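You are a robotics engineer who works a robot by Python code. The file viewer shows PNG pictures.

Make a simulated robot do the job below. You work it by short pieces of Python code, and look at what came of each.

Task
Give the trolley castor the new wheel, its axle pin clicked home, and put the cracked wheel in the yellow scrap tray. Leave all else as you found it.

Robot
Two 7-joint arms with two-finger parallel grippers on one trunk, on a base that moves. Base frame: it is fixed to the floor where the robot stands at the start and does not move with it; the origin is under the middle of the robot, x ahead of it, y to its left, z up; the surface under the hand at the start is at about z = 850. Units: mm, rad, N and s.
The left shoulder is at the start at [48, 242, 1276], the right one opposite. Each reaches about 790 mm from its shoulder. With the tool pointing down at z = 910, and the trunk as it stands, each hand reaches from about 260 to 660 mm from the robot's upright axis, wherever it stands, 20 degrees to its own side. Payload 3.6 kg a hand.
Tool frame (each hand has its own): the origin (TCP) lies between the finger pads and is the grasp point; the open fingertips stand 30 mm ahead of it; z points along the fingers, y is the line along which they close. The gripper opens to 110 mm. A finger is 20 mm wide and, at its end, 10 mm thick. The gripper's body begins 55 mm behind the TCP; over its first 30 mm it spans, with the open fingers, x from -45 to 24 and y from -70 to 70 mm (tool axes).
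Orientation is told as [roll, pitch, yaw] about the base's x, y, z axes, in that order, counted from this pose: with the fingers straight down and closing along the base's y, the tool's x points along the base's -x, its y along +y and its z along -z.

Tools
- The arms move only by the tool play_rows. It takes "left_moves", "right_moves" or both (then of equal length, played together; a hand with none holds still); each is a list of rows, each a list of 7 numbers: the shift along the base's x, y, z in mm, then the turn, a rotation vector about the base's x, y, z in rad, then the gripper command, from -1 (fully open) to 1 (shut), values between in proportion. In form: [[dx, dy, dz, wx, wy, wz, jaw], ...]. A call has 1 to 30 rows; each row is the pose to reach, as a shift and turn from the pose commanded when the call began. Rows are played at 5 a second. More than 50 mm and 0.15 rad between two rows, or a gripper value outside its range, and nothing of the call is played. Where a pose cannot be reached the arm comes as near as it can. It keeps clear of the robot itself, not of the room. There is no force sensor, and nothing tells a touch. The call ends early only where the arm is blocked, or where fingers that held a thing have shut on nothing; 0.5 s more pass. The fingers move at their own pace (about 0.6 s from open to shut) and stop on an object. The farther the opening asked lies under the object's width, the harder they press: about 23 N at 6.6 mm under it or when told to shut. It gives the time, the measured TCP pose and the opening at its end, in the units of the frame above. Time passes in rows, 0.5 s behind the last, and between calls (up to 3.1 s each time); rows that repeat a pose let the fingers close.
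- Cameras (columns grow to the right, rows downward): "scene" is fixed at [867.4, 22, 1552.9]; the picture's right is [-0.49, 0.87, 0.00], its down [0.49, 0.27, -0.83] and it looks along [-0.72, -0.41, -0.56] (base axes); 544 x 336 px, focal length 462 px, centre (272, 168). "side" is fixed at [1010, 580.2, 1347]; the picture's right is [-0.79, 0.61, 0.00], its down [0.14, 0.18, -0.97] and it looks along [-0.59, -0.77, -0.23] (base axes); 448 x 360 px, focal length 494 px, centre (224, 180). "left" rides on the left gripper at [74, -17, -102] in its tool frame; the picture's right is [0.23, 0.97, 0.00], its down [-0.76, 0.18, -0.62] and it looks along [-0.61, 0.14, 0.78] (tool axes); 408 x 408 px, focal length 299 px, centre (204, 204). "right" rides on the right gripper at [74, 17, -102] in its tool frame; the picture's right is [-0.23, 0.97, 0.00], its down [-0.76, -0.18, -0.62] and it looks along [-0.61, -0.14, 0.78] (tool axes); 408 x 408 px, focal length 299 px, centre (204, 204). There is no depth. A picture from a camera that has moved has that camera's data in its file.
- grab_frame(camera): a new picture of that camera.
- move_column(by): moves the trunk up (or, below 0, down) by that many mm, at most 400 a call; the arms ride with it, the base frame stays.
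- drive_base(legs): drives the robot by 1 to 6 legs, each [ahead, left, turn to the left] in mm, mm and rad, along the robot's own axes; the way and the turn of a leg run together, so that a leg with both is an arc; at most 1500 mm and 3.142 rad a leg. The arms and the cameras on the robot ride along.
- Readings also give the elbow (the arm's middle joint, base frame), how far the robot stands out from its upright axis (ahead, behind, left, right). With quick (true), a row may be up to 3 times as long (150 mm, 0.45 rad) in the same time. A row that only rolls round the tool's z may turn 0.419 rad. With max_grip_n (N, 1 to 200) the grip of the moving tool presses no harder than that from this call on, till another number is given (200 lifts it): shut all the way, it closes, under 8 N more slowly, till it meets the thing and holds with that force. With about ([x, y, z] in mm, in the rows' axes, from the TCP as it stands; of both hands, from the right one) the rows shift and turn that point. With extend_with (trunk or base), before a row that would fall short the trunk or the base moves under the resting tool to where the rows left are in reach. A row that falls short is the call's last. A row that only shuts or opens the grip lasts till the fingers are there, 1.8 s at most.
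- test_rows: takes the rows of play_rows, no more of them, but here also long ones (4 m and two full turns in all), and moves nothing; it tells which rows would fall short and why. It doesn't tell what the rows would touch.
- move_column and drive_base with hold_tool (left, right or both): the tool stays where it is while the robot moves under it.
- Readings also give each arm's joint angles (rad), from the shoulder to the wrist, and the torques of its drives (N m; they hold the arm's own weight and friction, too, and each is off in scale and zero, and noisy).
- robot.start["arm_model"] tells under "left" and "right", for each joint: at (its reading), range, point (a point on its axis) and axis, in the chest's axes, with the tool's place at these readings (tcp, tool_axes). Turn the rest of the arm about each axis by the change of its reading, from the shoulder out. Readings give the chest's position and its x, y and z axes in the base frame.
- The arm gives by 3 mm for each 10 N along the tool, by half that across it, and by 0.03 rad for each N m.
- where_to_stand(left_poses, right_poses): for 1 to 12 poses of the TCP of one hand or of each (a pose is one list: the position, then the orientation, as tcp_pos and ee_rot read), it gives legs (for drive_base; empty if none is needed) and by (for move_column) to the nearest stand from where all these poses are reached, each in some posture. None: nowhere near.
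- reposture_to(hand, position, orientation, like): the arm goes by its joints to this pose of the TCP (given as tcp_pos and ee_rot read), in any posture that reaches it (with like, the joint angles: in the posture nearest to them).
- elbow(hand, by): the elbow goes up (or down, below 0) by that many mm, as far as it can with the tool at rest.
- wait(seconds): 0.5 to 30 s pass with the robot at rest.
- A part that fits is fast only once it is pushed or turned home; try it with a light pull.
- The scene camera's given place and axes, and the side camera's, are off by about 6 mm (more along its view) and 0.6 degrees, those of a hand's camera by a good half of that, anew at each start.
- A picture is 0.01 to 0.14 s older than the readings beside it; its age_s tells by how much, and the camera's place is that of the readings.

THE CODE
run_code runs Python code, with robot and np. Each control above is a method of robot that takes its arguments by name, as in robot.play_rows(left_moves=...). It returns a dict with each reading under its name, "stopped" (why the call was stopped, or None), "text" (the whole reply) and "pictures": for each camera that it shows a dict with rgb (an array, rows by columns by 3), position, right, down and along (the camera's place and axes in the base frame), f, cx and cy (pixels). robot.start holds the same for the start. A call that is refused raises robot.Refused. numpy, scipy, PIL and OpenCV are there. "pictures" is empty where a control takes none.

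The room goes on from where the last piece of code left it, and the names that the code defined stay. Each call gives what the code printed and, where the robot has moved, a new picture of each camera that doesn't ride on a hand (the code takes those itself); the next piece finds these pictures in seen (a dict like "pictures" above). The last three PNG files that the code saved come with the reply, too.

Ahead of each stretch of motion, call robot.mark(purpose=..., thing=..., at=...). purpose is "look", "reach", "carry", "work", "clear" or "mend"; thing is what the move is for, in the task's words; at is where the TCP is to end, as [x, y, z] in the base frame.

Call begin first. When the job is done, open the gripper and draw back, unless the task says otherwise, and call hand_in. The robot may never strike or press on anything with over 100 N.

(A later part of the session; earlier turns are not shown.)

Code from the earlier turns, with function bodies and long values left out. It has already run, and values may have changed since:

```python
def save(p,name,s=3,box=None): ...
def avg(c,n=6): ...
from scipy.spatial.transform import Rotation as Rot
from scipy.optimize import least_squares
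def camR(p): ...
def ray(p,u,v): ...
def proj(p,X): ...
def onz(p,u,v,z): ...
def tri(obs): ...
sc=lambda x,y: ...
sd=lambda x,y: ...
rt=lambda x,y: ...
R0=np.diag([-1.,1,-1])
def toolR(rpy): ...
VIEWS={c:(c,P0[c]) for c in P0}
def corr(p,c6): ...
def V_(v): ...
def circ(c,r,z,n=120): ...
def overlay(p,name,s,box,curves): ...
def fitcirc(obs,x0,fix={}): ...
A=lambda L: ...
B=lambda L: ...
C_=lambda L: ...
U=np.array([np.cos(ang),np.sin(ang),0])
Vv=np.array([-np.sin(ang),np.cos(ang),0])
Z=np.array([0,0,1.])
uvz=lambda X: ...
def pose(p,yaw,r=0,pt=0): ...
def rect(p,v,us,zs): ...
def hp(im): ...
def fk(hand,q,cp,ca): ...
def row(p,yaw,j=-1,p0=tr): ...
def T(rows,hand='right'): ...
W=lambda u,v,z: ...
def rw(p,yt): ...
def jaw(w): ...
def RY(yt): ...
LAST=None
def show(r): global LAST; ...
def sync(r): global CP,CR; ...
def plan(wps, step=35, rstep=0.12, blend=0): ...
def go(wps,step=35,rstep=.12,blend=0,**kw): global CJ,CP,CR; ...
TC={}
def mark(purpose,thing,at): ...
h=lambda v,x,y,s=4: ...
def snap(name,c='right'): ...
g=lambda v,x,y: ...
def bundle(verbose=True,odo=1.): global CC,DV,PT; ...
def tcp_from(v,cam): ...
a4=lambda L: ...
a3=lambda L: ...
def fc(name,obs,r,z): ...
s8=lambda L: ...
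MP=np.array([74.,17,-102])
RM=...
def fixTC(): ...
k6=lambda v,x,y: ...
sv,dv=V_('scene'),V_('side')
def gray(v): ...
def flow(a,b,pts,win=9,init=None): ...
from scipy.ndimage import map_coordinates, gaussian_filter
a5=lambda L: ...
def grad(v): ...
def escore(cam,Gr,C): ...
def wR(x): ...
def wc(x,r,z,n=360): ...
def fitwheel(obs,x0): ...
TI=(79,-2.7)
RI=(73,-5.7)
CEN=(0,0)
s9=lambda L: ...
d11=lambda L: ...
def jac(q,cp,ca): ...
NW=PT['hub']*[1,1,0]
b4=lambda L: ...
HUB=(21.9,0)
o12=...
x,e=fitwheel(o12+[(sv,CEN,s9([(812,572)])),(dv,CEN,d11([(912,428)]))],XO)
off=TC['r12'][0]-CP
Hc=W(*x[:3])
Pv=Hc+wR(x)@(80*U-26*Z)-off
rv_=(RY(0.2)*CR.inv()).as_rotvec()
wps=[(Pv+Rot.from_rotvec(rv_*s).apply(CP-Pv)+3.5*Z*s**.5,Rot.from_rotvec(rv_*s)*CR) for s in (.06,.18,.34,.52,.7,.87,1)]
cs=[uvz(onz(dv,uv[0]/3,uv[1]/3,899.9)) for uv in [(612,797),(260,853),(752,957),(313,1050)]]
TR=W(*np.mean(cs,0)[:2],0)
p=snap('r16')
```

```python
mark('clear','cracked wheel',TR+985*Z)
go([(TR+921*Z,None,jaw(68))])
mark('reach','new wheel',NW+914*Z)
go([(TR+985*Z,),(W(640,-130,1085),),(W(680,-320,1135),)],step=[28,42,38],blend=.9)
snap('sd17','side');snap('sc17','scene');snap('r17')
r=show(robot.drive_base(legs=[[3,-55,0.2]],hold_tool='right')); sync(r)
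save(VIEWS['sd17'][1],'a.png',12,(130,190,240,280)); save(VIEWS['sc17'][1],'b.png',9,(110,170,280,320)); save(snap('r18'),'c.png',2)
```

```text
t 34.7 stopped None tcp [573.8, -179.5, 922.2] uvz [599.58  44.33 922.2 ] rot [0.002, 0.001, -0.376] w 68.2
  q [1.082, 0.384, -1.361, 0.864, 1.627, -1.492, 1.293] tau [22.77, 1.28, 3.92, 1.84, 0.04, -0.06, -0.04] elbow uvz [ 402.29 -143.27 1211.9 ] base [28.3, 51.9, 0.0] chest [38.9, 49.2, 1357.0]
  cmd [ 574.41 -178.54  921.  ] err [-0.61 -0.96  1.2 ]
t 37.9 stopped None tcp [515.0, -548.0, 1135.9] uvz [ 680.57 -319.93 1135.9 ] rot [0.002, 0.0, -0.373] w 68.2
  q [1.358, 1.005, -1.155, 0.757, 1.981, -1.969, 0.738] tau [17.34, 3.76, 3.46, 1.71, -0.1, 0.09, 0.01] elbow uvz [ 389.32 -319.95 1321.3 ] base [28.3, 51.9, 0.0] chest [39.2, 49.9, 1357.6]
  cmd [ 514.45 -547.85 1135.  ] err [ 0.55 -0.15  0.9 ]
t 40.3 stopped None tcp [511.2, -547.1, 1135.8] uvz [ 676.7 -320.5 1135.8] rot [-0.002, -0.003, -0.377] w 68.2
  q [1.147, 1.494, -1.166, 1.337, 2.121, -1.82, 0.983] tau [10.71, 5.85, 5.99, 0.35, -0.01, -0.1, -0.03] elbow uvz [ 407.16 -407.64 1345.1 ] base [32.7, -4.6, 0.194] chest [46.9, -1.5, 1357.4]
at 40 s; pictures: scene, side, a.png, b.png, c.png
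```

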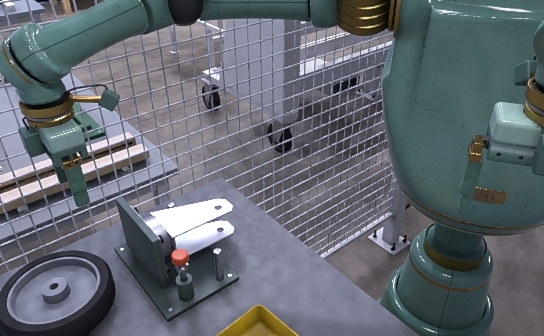

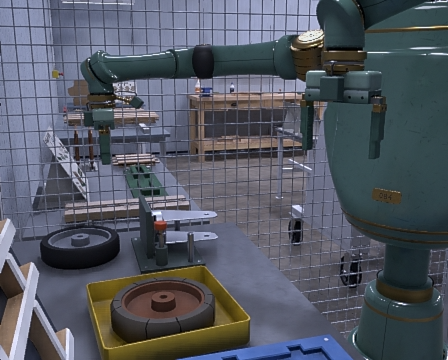

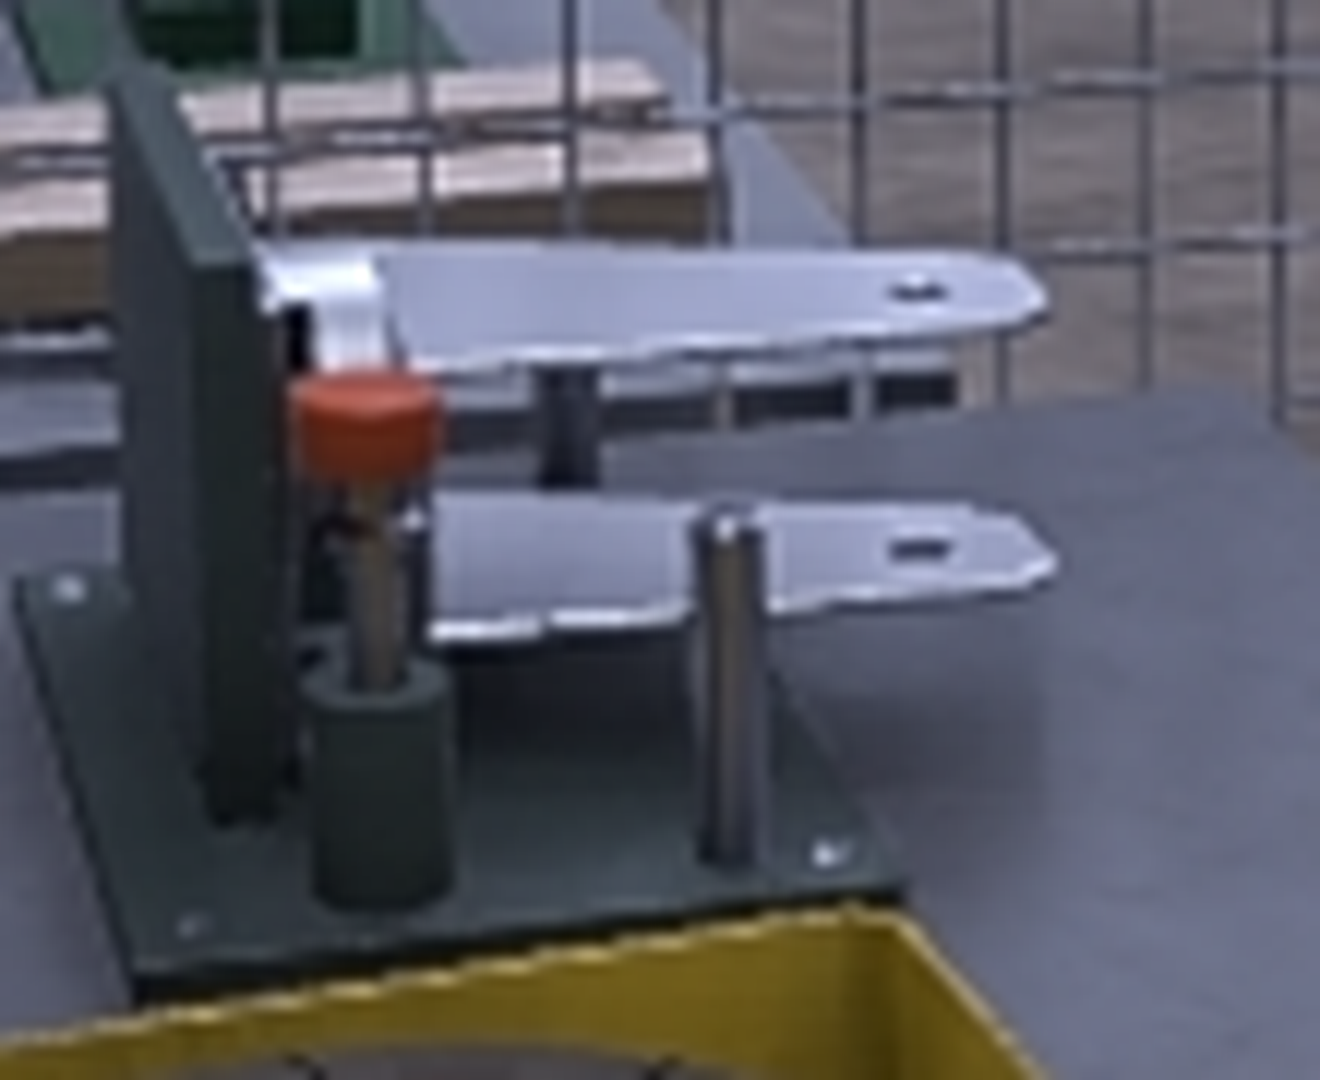

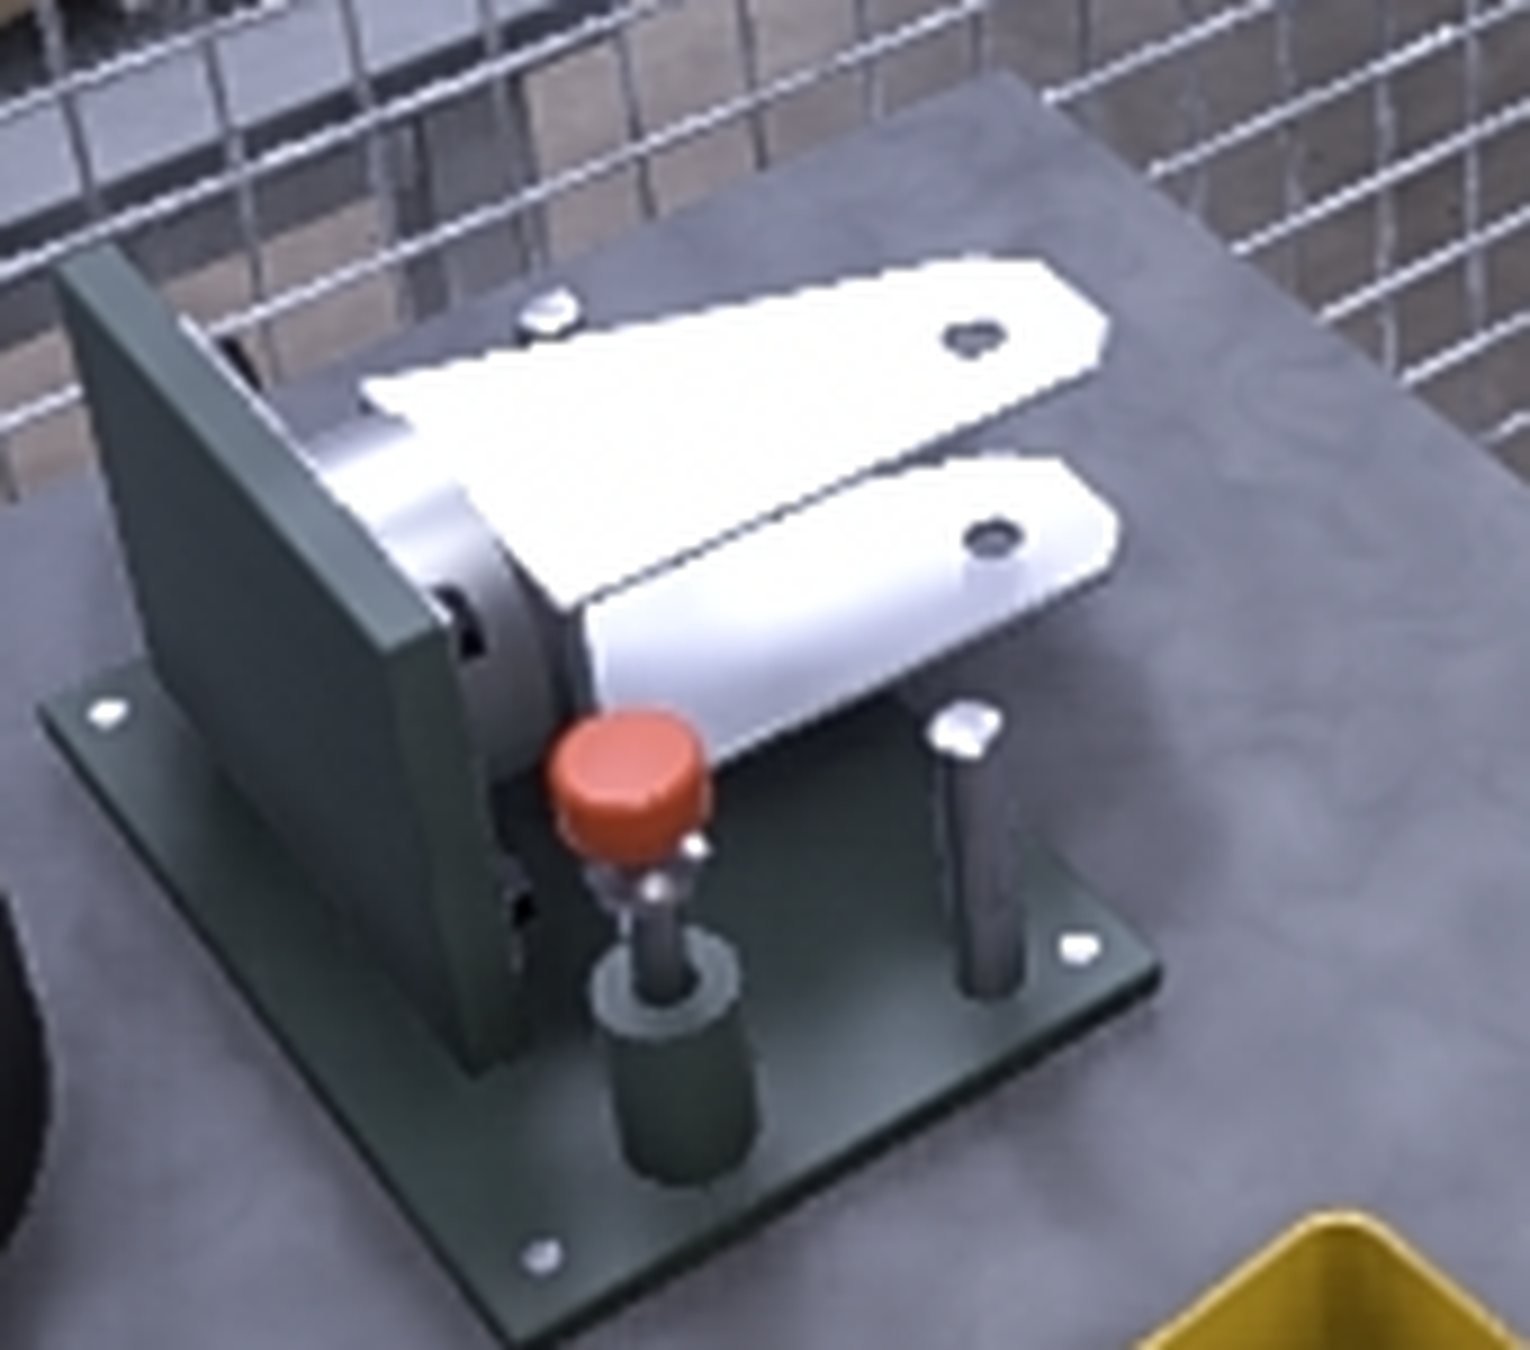

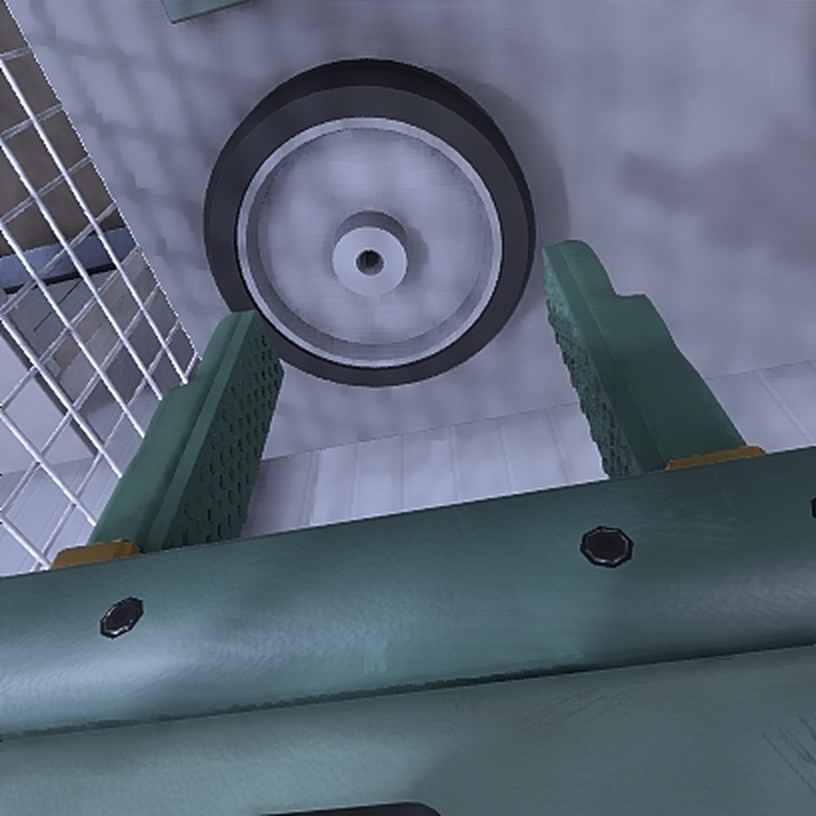

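```python
def zat(p,uv,xy):
    return least_squares(lambda z:proj(p,np.r_[xy[:2],z])-uv,[900.]).x[0]
c=PT['hole']
print([zat(dv,np.array(q)/12+[130,190],c) for q in [(917,291),(921,549)]],[zat(sv,np.array(q)/9+[110,170],c) for q in [(974,337),(993,538)]])
print('hub',uvz(onz(V_('r18'),370/2,262/2,902.6)))
r=show(robot.move_column(by=-150)); sync(r)
go([(NW+968*Z-8*U+4*Vv,RY(0.2)),(NW+950*Z,)],step=[28,14],blend=.6)
p=snap('r19'); save(p,'a.png',4,(40,0,370,290))
```

```text
[np.float64(949.1184697179455), np.float64(888.8595094847782)] [np.float64(949.0359254461528), np.float64(888.306386346973)]
hub [ 752.13 -357.68  902.6 ]
t 42.7 stopped None tcp [512.2, -547.0, 986.6] uvz [ 677.6  -320.03  986.6 ] rot [-0.002, -0.001, -0.377] w 68.2
  q [0.698, 1.625, -0.721, 1.457, 2.154, -1.712, 0.948] tau [7.66, 10.52, 5.84, 0.03, -0.09, 0.1, -0.05] elbow uvz [ 407.29 -410.71 1217.2 ] base [32.6, -4.5, 0.194] chest [77.9, 4.0, 1209.3]
t 44.1 stopped None tcp [566.8, -610.9, 948.6] uvz [ 751.88 -359.35  948.6 ] rot [-0.001, 0.002, -0.376] w 68.2
  q [0.941, 1.243, -0.611, 0.838, 1.88, -1.934, 0.682] tau [11.54, 10.1, 3.8, 2.11, -0.08, 0.06, 0.02] elbow uvz [ 463.98 -347.71 1144.  ] base [32.7, -4.5, 0.194] chest [80.2, 5.1, 1209.1]
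  cmd [ 565.68 -609.3   950.  ] err [ 1.12 -1.6  -1.4 ]
at 44 s; pictures: scene, side, a.png
```

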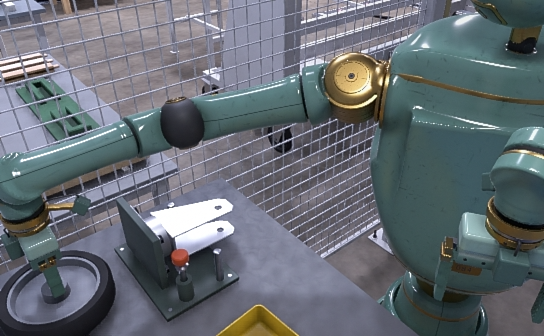

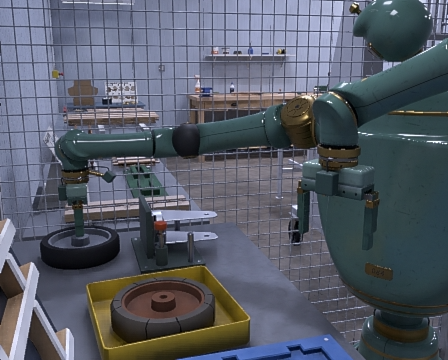

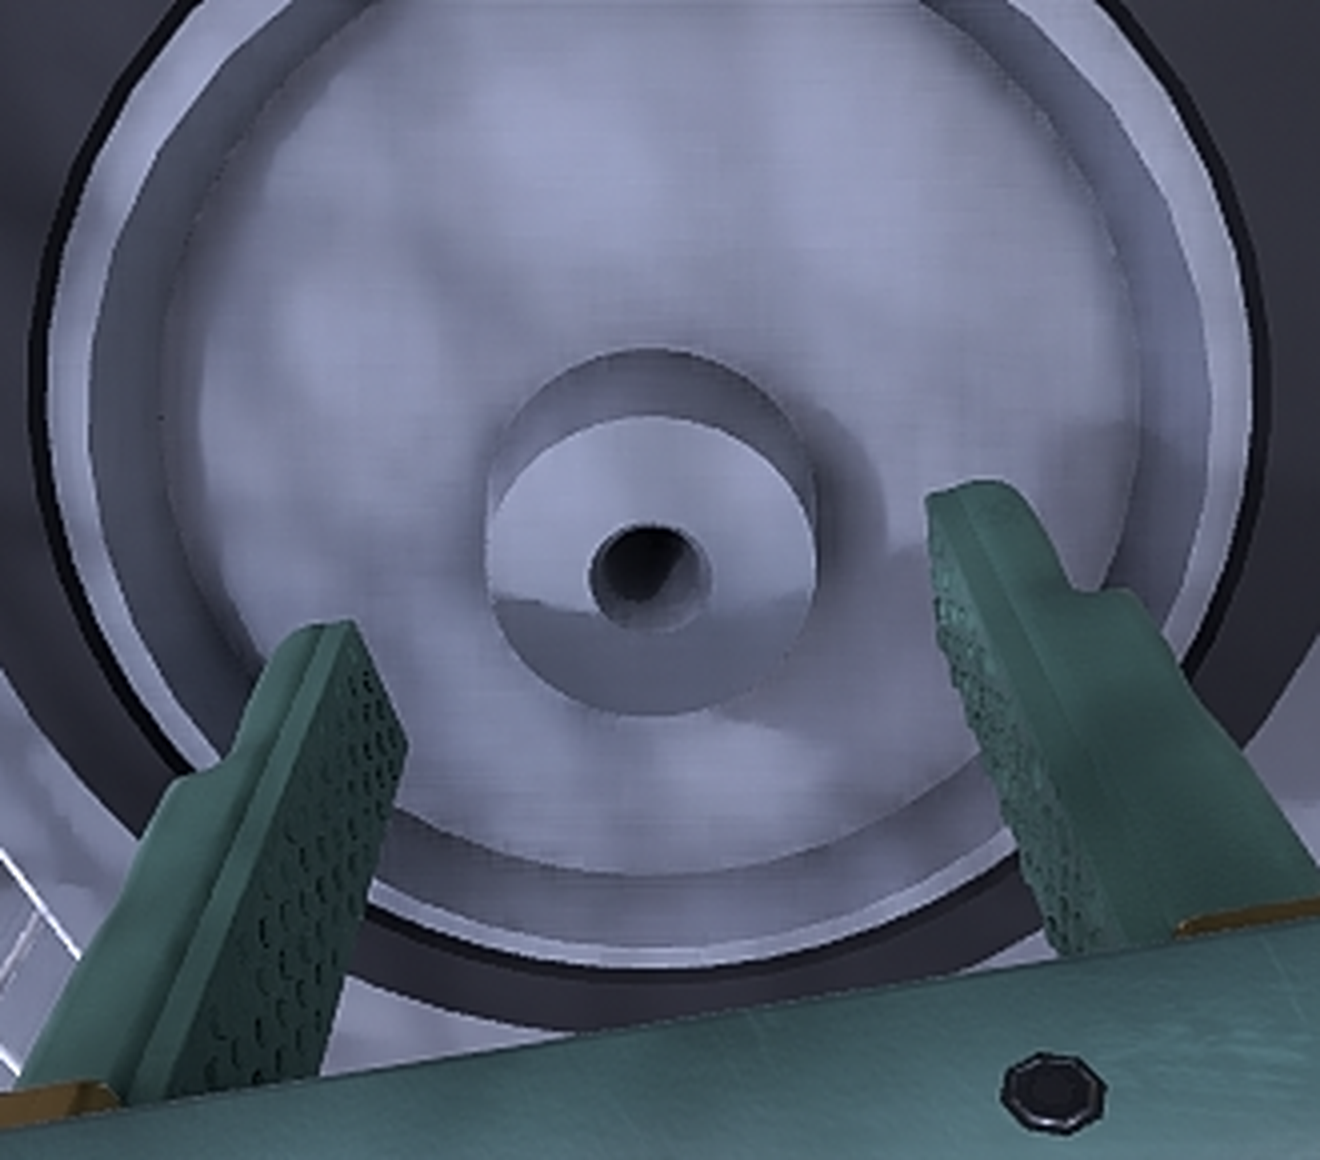

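```python
Rt=RY(0).as_matrix()@R0
def toolcam(v):
    p=dict(VIEWS[v][1]); p['position']=Rt@MP; p['right'],p['down'],p['along']=(Rt@RM).T; return corr(p,CC['right'])
tc=toolcam('r19')
o19=[(tc,CEN,b4([(651,578)])),(tc,HUB,b4([(486,570),(650,415),(818,565),(650,716)])),(tc,RI,b4([(89,410),(1211,410),(650,946),(450,908),(900,897),(160,145),(1110,108)])),(tc,TI,b4([(28,400),(1271,390),(650,983),(110,115),(1182,90),(450,950),(900,940)]))]
x19,e=fitwheel(o19,[0,0,-46,0,0]); print(x19,np.degrees(x19[3:]),e)
x12,e=fitwheel([(tc,a,b) for _,a,b in o12],[0,0,-46,0,0]); print('r12',x12,np.degrees(x12[3:]))
def edgefit(v,x0,cam=None,rng=3.,circles=None,mask=None,fix_tilt=False):
    cam=cam or toolcam(v); im=gaussian_filter(np.log(VIEWS[v][1]['rgb'][...,0].astype(float)+15),.6); x=np.array(x0,float)
    for it in range(3):
        D=[]
        for (R,z),sg,(a0,a1) in circles:
            C=wc(x,R,z,180);q=proj(cam,C);qo=proj(cam,wc(x,R+.5,z,180));t=np.gradient(q,axis=0);nn=np.c_[t[:,1],-t[:,0]];nn/=np.linalg.norm(nn,axis=1)[:,None];nn*=np.sign(((qo-q)*nn).sum(1))[:,None]
            for i in range(a0//2,a1//2):
                if not(5<q[i,0]<403 and 5<q[i,1]<403): continue
                s=np.arange(-rng,rng+.01,.1);pp=q[i]+s[:,None]*nn[i];pr=map_coordinates(im,[pp[:,1]-.5,pp[:,0]-.5],order=3,prefilter=False);d=np.gradient(pr)*sg*10;k=d.argmax()
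                if 0<k<len(s)-1 and d[k]>.03: D.append((R,z,i,pp[k],nn[i]))
        L=np.array([circ([0,0],R,z,180)[i] for R,z,i,_,_ in D]);Q=np.array([d[3] for d in D]);N=np.array([d[4] for d in D])
        f=lambda y:((proj(cam,L@wR(y).T+W(*y[:3]))-Q)*N).sum(1)
        o=least_squares(f,x,x_scale=[1,1,1,.01,.01],loss='soft_l1',f_scale=.4);x=o.x
    print(v,x[:3],'tilt deg',np.degrees(x[3:]),'n',len(D),'med',np.median(abs(o.fun)).round(2)); return x
CIR=[(HUB,-1,(120,240)),(RI,1,(50,310)),(TI,1,(50,310))]
for v in ('r13','r14','r15','r16'): edgefit(v,[0,0,-12.5,0,0],circles=CIR)
edgefit('r12',x12,circles=[(HUB,-1,(120,240)),(RI,1,(70,290)),(TI,1,(70,290))])
x19=edgefit('r19',x19,circles=[(HUB,-1,(120,240)),(RI,1,(70,290)),(TI,1,(70,290))])
```

```text
[  0.67   0.17 -43.83   0.01  -0.01] [ 0.41 -0.44] [-0.2   0.35 -0.54 -0.13  0.32 -0.56  0.62  0.09 -0.18 -0.49  1.15  0.94 -0.13  0.82  0.03 -0.13 -2.35 -0.76 -0.12  1.26]
r12 [  0.41   0.29 -44.82   0.01   0.01] [0.81 0.79]
r13 [ -0.39   0.08 -10.84] tilt deg [0.51 0.56] n 223 med 0.18
r14 [ -0.65   0.19 -11.43] tilt deg [-0.06 -0.63] n 211 med 0.11
r15 [ -0.73   0.16 -12.17] tilt deg [-0.07 -1.02] n 217 med 0.11
r16 [ -0.65   0.16 -12.3 ] tilt deg [-0.06 -0.72] n 213 med 0.11
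r12 [  0.43   0.32 -44.42] tilt deg [0.5  0.86] n 185 med 0.11
r19 [  0.81   0.25 -43.45] tilt deg [-0.06 -0.04] n 196 med 0.1
at 44 s; pictures: none, as the robot has not moved
```

```python
HG=CP+0.5*U+0.2*Vv-33.4*Z
mark('reach','new wheel',HG)
go([(HG+8*Z,None,jaw(62)),(HG,None,jaw(58))],step=[14,8]); snap('r20')
x20=edgefit('r20',[0,0,-10,0,0],circles=[(HUB,-1,(120,240)),(RI,1,(70,290)),(TI,1,(70,290))])
go([(CP+np.clip(x20[0]-.1,-1.5,1.5)*U,None,1)])
p=snap('r21'); save(p,'a.png',3); x21=edgefit('r21',[0,0,-10,0,0],circles=CIR)
```

```text
t 45.5 stopped None tcp [566.6, -609.5, 914.7] uvz [ 751.18 -358.12  914.7 ] rot [0.006, -0.002, -0.379] w 58.1
  q [0.888, 1.206, -0.607, 0.787, 1.836, -1.827, 0.607] tau [12.6, 9.86, 3.59, 1.7, -0.07, 0.02, -0.04] elbow uvz [ 461.03 -342.43 1130.3 ] base [32.7, -4.5, 0.194] chest [80.3, 5.2, 1209.0]
  cmd [ 566.22 -609.3   916.6 ] err [ 0.38 -0.2  -1.9 ]
r20 [  0.82   0.15 -10.37] tilt deg [-0.39  0.12] n 194 med 0.12
t 46.3 stopped None tcp [567.0, -609.8, 915.2] uvz [ 751.67 -358.25  915.2 ] rot [0.006, -0.001, -0.37] w 45.5
  q [0.895, 1.201, -0.607, 0.778, 1.833, -1.833, 0.597] tau [13.6, 10.5, 4.25, 1.97, -0.11, 0.29, 0.04] elbow uvz [ 461.75 -337.73 1131.  ] base [32.6, -4.5, 0.194] chest [80.0, 5.2, 1209.0]
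  cmd [ 566.89 -609.57  916.6 ] err [ 0.11 -0.23 -1.4 ]
r21 [  0.4    0.25 -10.72] tilt deg [-0.36  0.02] n 220 med 0.11
at 46 s; pictures: scene, side, a.png
```

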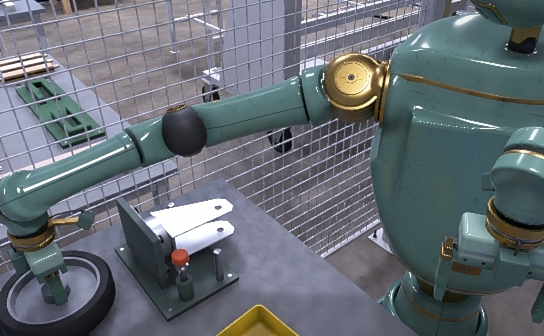

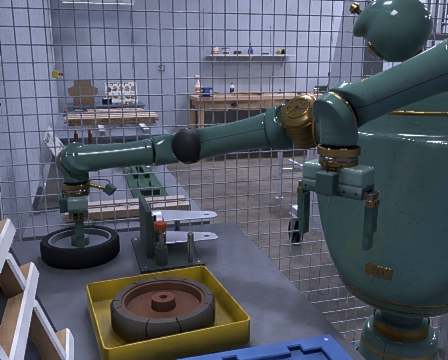

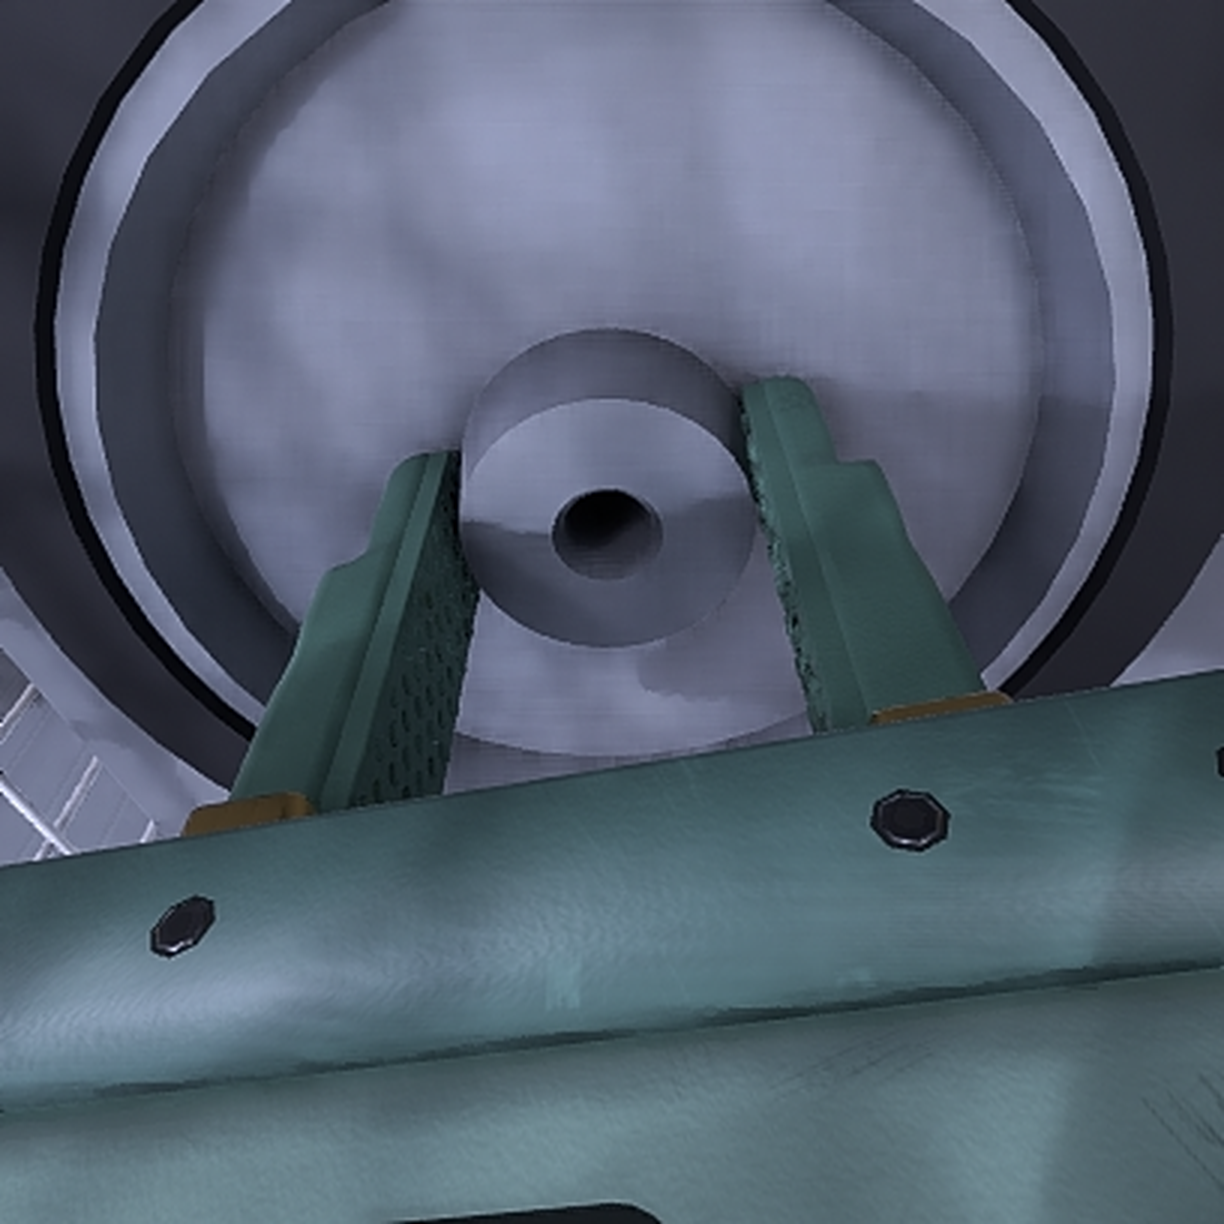

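```python
mark('carry','new wheel',W(394,-309,957))
go([(CP+8*Z,),(CP+30*Z-14*U+4*Vv,)],step=[5,13],blend=.4)
snap('r22'); x22=edgefit('r22',[0,0,-11,0,0],circles=CIR)
assert x22[2]>-13
r=show(robot.move_column(by=150)); sync(r)
p=snap('r23'); x23=edgefit('r23',[0,0,-11.5,0,0],circles=CIR)
wps=[(W(560,-385,1085),RY(0.2)),(W(420,-412,1062)),(W(322,-414,1046)),(W(322,-414,957))]
wps=[(w,) if isinstance(w,np.ndarray) else w for w in wps]
rows,*_=plan(wps,step=[36,36,28,18],blend=.8);T(rows); print(np.array([uvz(CP+r_[:3]) for r_ in rows]))
```

```text
t 48.3 stopped None tcp [555.2, -601.7, 945.5] uvz [ 737.71 -355.06  945.5 ] rot [0.006, 0.0, -0.372] w 45.4
  q [0.82, 1.318, -0.597, 0.976, 1.953, -1.88, 0.73] tau [16.96, 13.94, 8.03, 2.01, -0.04, 0.08, -0.07] elbow uvz [ 448.18 -364.83 1147.7 ] base [32.7, -4.5, 0.194] chest [79.8, 4.1, 1209.0]
  cmd [ 555.34 -600.69  946.6 ] err [-0.14 -1.01 -1.1 ]
r22 [  0.37   0.17 -10.91] tilt deg [-0.07 -0.02] n 219 med 0.1
t 50.7 stopped None tcp [556.4, -601.3, 1095.3] uvz [ 738.68 -354.25 1095.3 ] rot [0.002, -0.003, -0.371] w 45.4
  q [0.869, 1.134, -0.466, 0.789, 1.745, -2.011, 0.707] tau [19.95, 12.54, 5.78, 4.11, 0.02, -0.13, 0.03] elbow uvz [ 445.07 -341.22 1280.7 ] base [32.7, -4.5, 0.194] chest [49.5, -3.0, 1356.4]
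r23 [  0.38   0.18 -11.14] tilt deg [-0.06 -0.04] n 222 med 0.19
every row is in reach
--
[[ 704.15 -360.19 1093.31]
 [ 669.62 -366.14 1091.32]
 [ 635.09 -372.08 1089.33]
 [ 600.56 -378.02 1087.34]
 [ 566.1  -384.06 1084.81]
 [ 531.91 -390.42 1080.39]
 [ 497.89 -396.98 1074.8 ]
 [ 463.87 -403.54 1069.21]
 [ 430.62 -409.45 1063.75]
 [ 400.95 -412.32 1058.89]
 [ 373.93 -412.94 1054.48]
 [ 347.   -413.49 1050.08]
 [ 327.28 -413.89 1042.16]
 [ 322.   -414.   1027.19]
 [ 322.   -414.   1009.64]
 [ 322.   -414.    992.1 ]
 [ 322.   -414.    974.55]
 [ 322.   -414.    957.  ]]
at 51 s; pictures: scene, side
```

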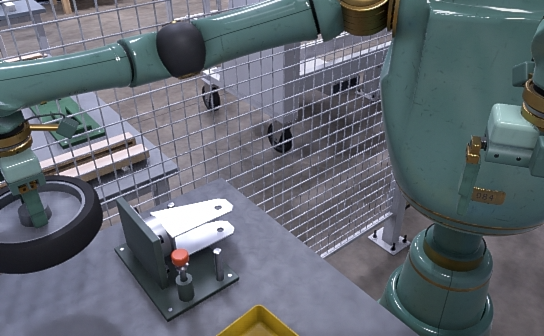

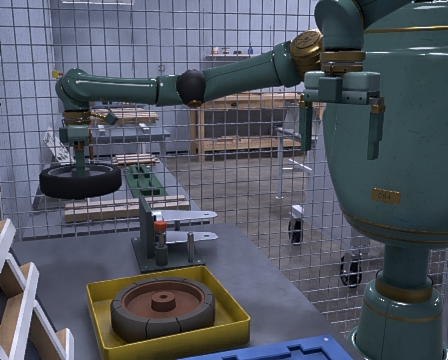

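```python
go(wps,step=[36,36,28,18],blend=.8)
p=snap('r24'); x24=edgefit('r24',[0,0,-11.5,0,0],circles=CIR); snap('sd24','side'); snap('sc24','scene')
xw=edgefit('r24',np.r_[uvz(CP)+x24[:3],0,0],cam=V_('r24'),circles=CIR,rng=5)
cur=[wc(xw,*HUB,30),wc(xw,*TI,90),wc(xw,*RI,90),wc(xw,94,-51,90)]
save(p,'a.png',3); overlay(V_('sd24'),'b.png',11,(160,185,295,270),cur); overlay(V_('sc24'),'c.png',9,(150,130,300,260),cur)
```

```text
t 54.9 stopped None tcp [147.1, -503.3, 959.5] uvz [ 322.05 -413.81  959.5 ] rot [-0.002, 0.001, -0.376] w 45.4
  q [0.834, 2.033, -2.171, 2.136, 0.895, -0.393, 1.211] tau [-4.58, 9.89, 1.58, 1.6, -0.04, -0.14, 0.01] elbow uvz [ 271.22 -472.86 1426.3 ] base [32.7, -4.5, 0.194] chest [47.3, -1.2, 1358.6]
  cmd [ 146.98 -503.46  957.  ] err [0.12 0.16 2.5 ]
r24 [  0.9    0.14 -11.86] tilt deg [-0.    1.45] n 223 med 0.19
r24 [ 322.3  -413.04  945.84] tilt deg [-0.06  1.52] n 233 med 0.2
at 55 s; pictures: scene, side, a.png, b.png, c.png
```

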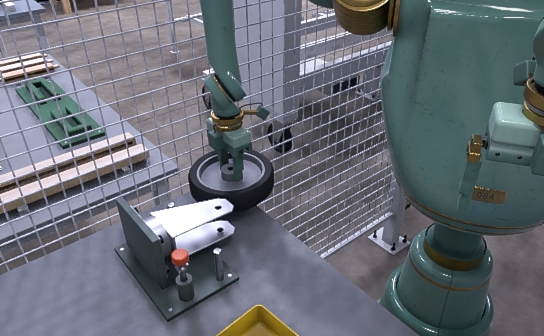

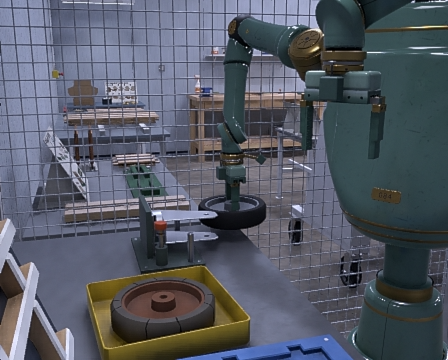

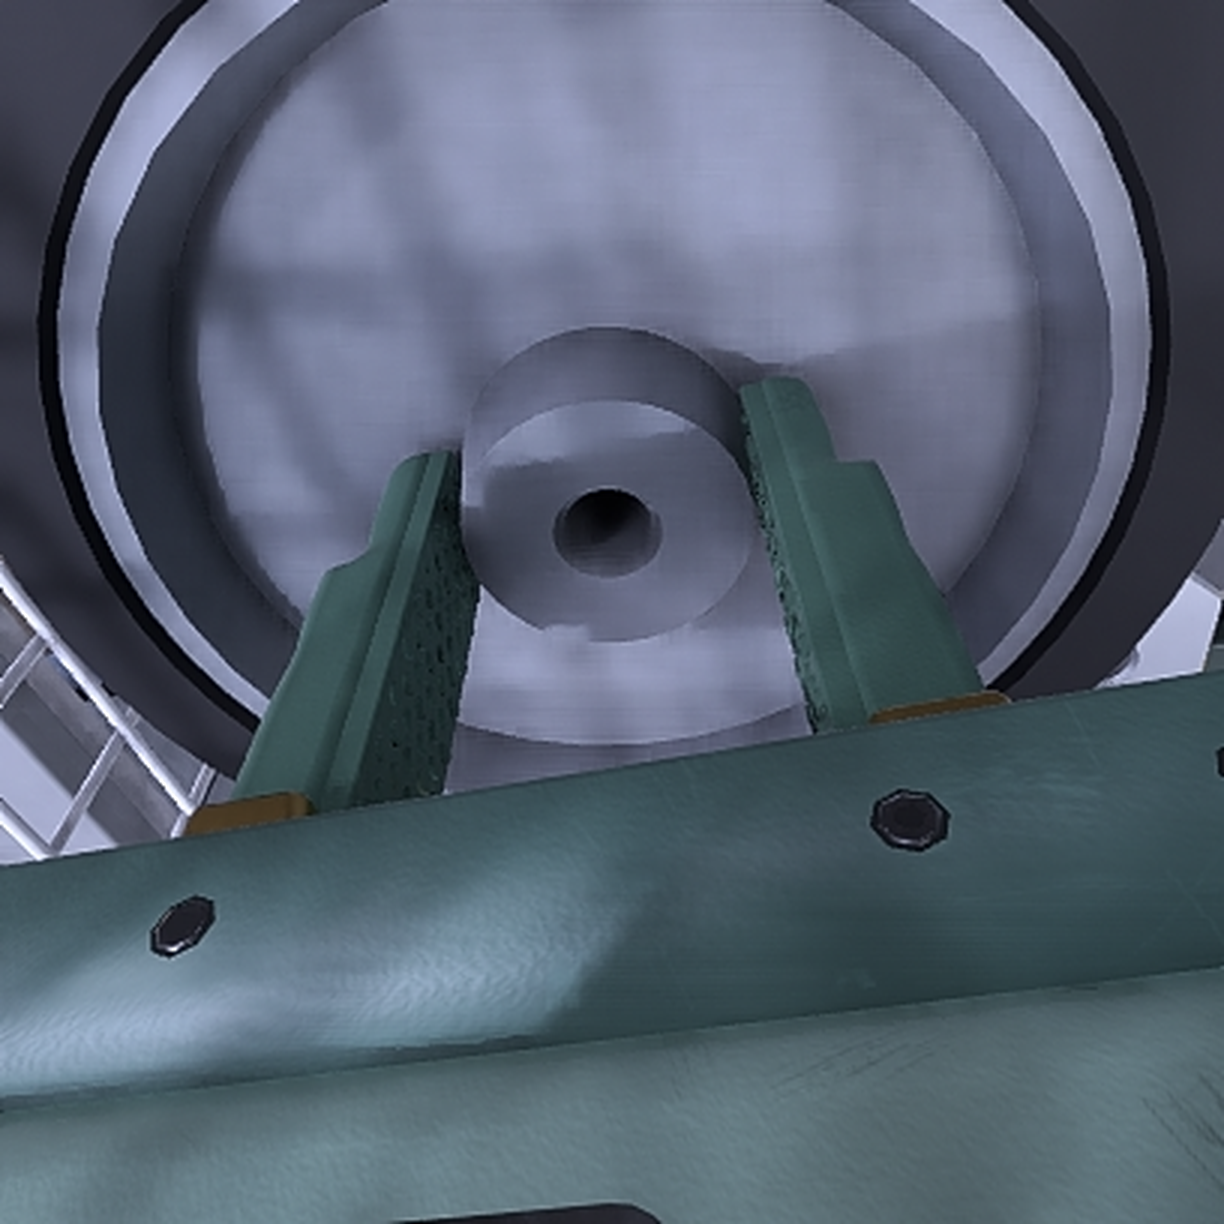

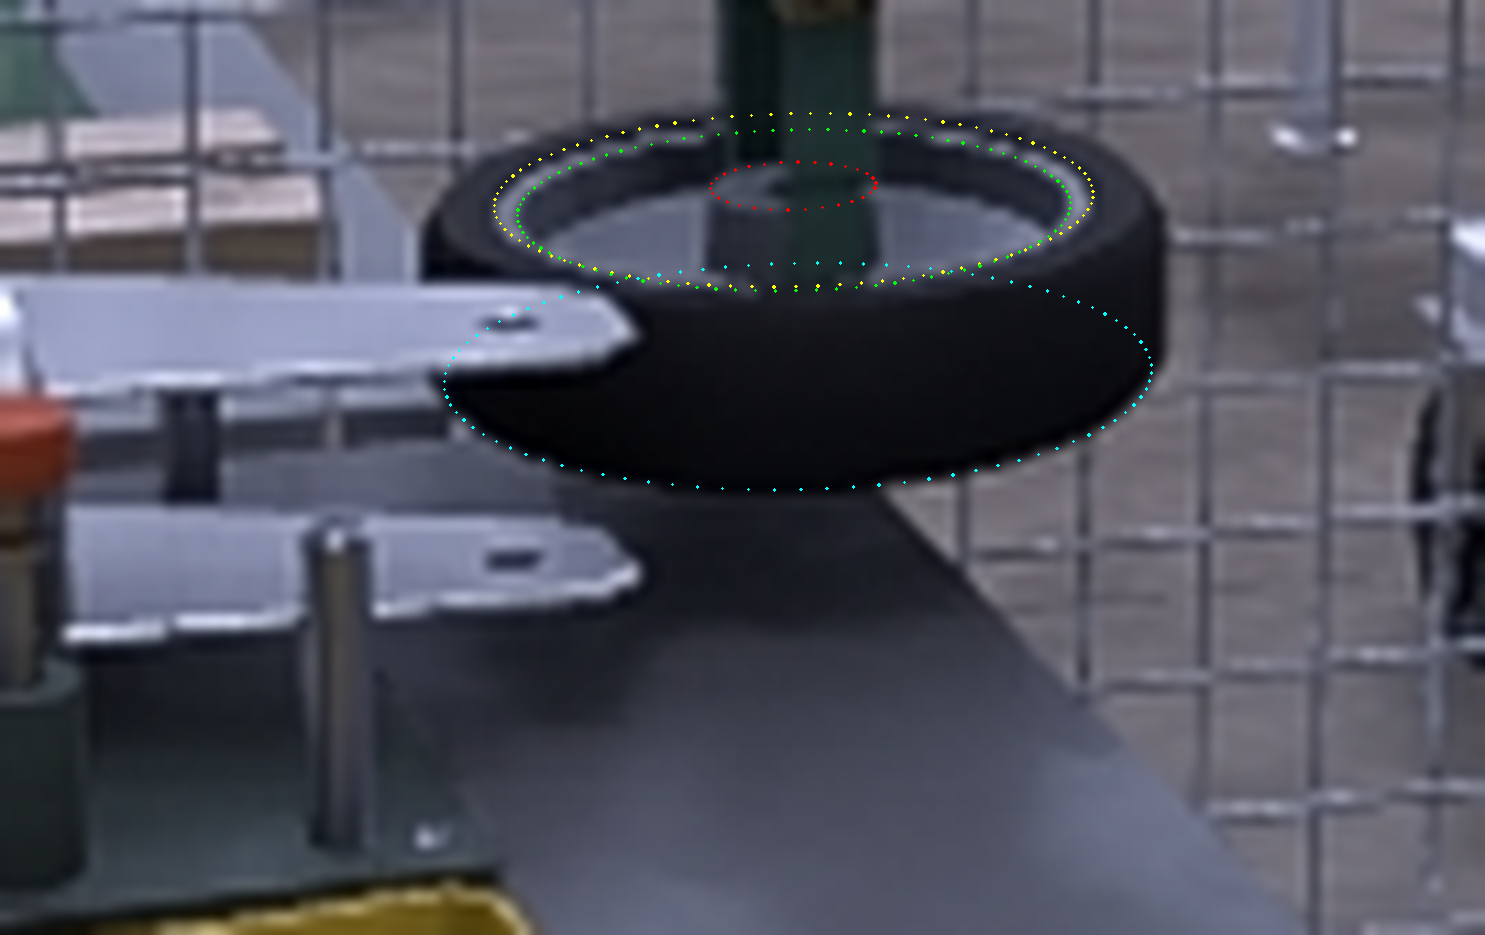

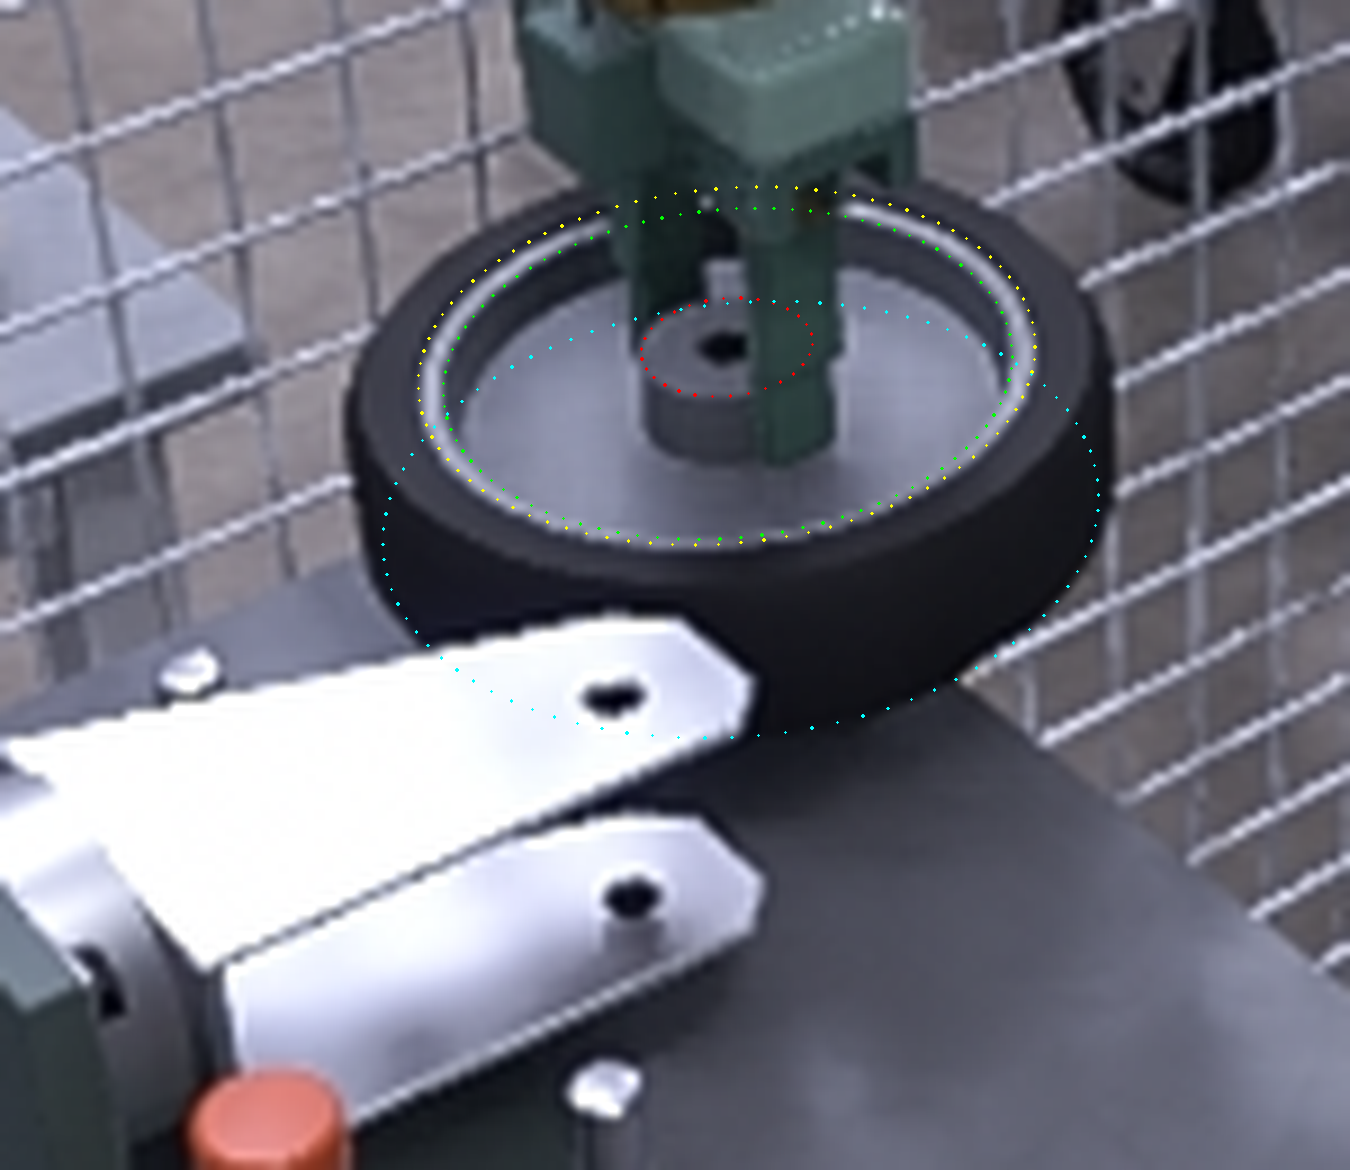

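```python
dR=Rot.from_rotvec(-np.radians(1.5)*Vv); R1=dR*CR
zc=955.4
go([(W(323,-402,zc),R1),(W(334,-335,zc),),(W(350,-309.4,zc),),(W(369.5,-309.4,zc),)],step=[9,20,16,10],blend=.6)
p=snap('r25'); x25=edgefit('r25',x24,circles=CIR); snap('sd25','side'); snap('sc25','scene')
xw=edgefit('r25',np.r_[uvz(CP)+x25[:3],0,0],cam=V_('r25'),circles=CIR,rng=5)
cur=[wc(xw,*HUB,30),wc(xw,*TI,90),wc(xw,*RI,90),wc(xw,94,-51,90)]
save(p,'a.png',8,(120,110,300,280)); overlay(V_('sd25'),'b.png',14,(170,190,275,260),cur); overlay(V_('sc25'),'c.png',11,(170,160,300,270),cur)
```

```text
t 57.9 stopped None tcp [229.8, -423.4, 955.3] uvz [ 369.53 -309.07  955.3 ] rot [0.003, -0.026, -0.374] w 45.4
  q [1.07, 1.873, -2.147, 2.288, 0.948, -0.81, 1.56] tau [0.78, 6.23, 3.41, 3.08, -0.11, 0.1, -0.02] elbow uvz [ 303.06 -469.08 1378.6 ] base [32.7, -4.5, 0.194] chest [47.6, -2.5, 1357.7]
  cmd [ 229.65 -423.69  955.4 ] err [ 0.15  0.29 -0.1 ]
r25 [  0.88   0.15 -12.26] tilt deg [-0.02  1.56] n 222 med 0.12
r25 [ 369.51 -307.56  941.45] tilt deg [ 0.21 -0.11] n 228 med 0.15
at 58 s; pictures: scene, side, a.png, b.png, c.png
```

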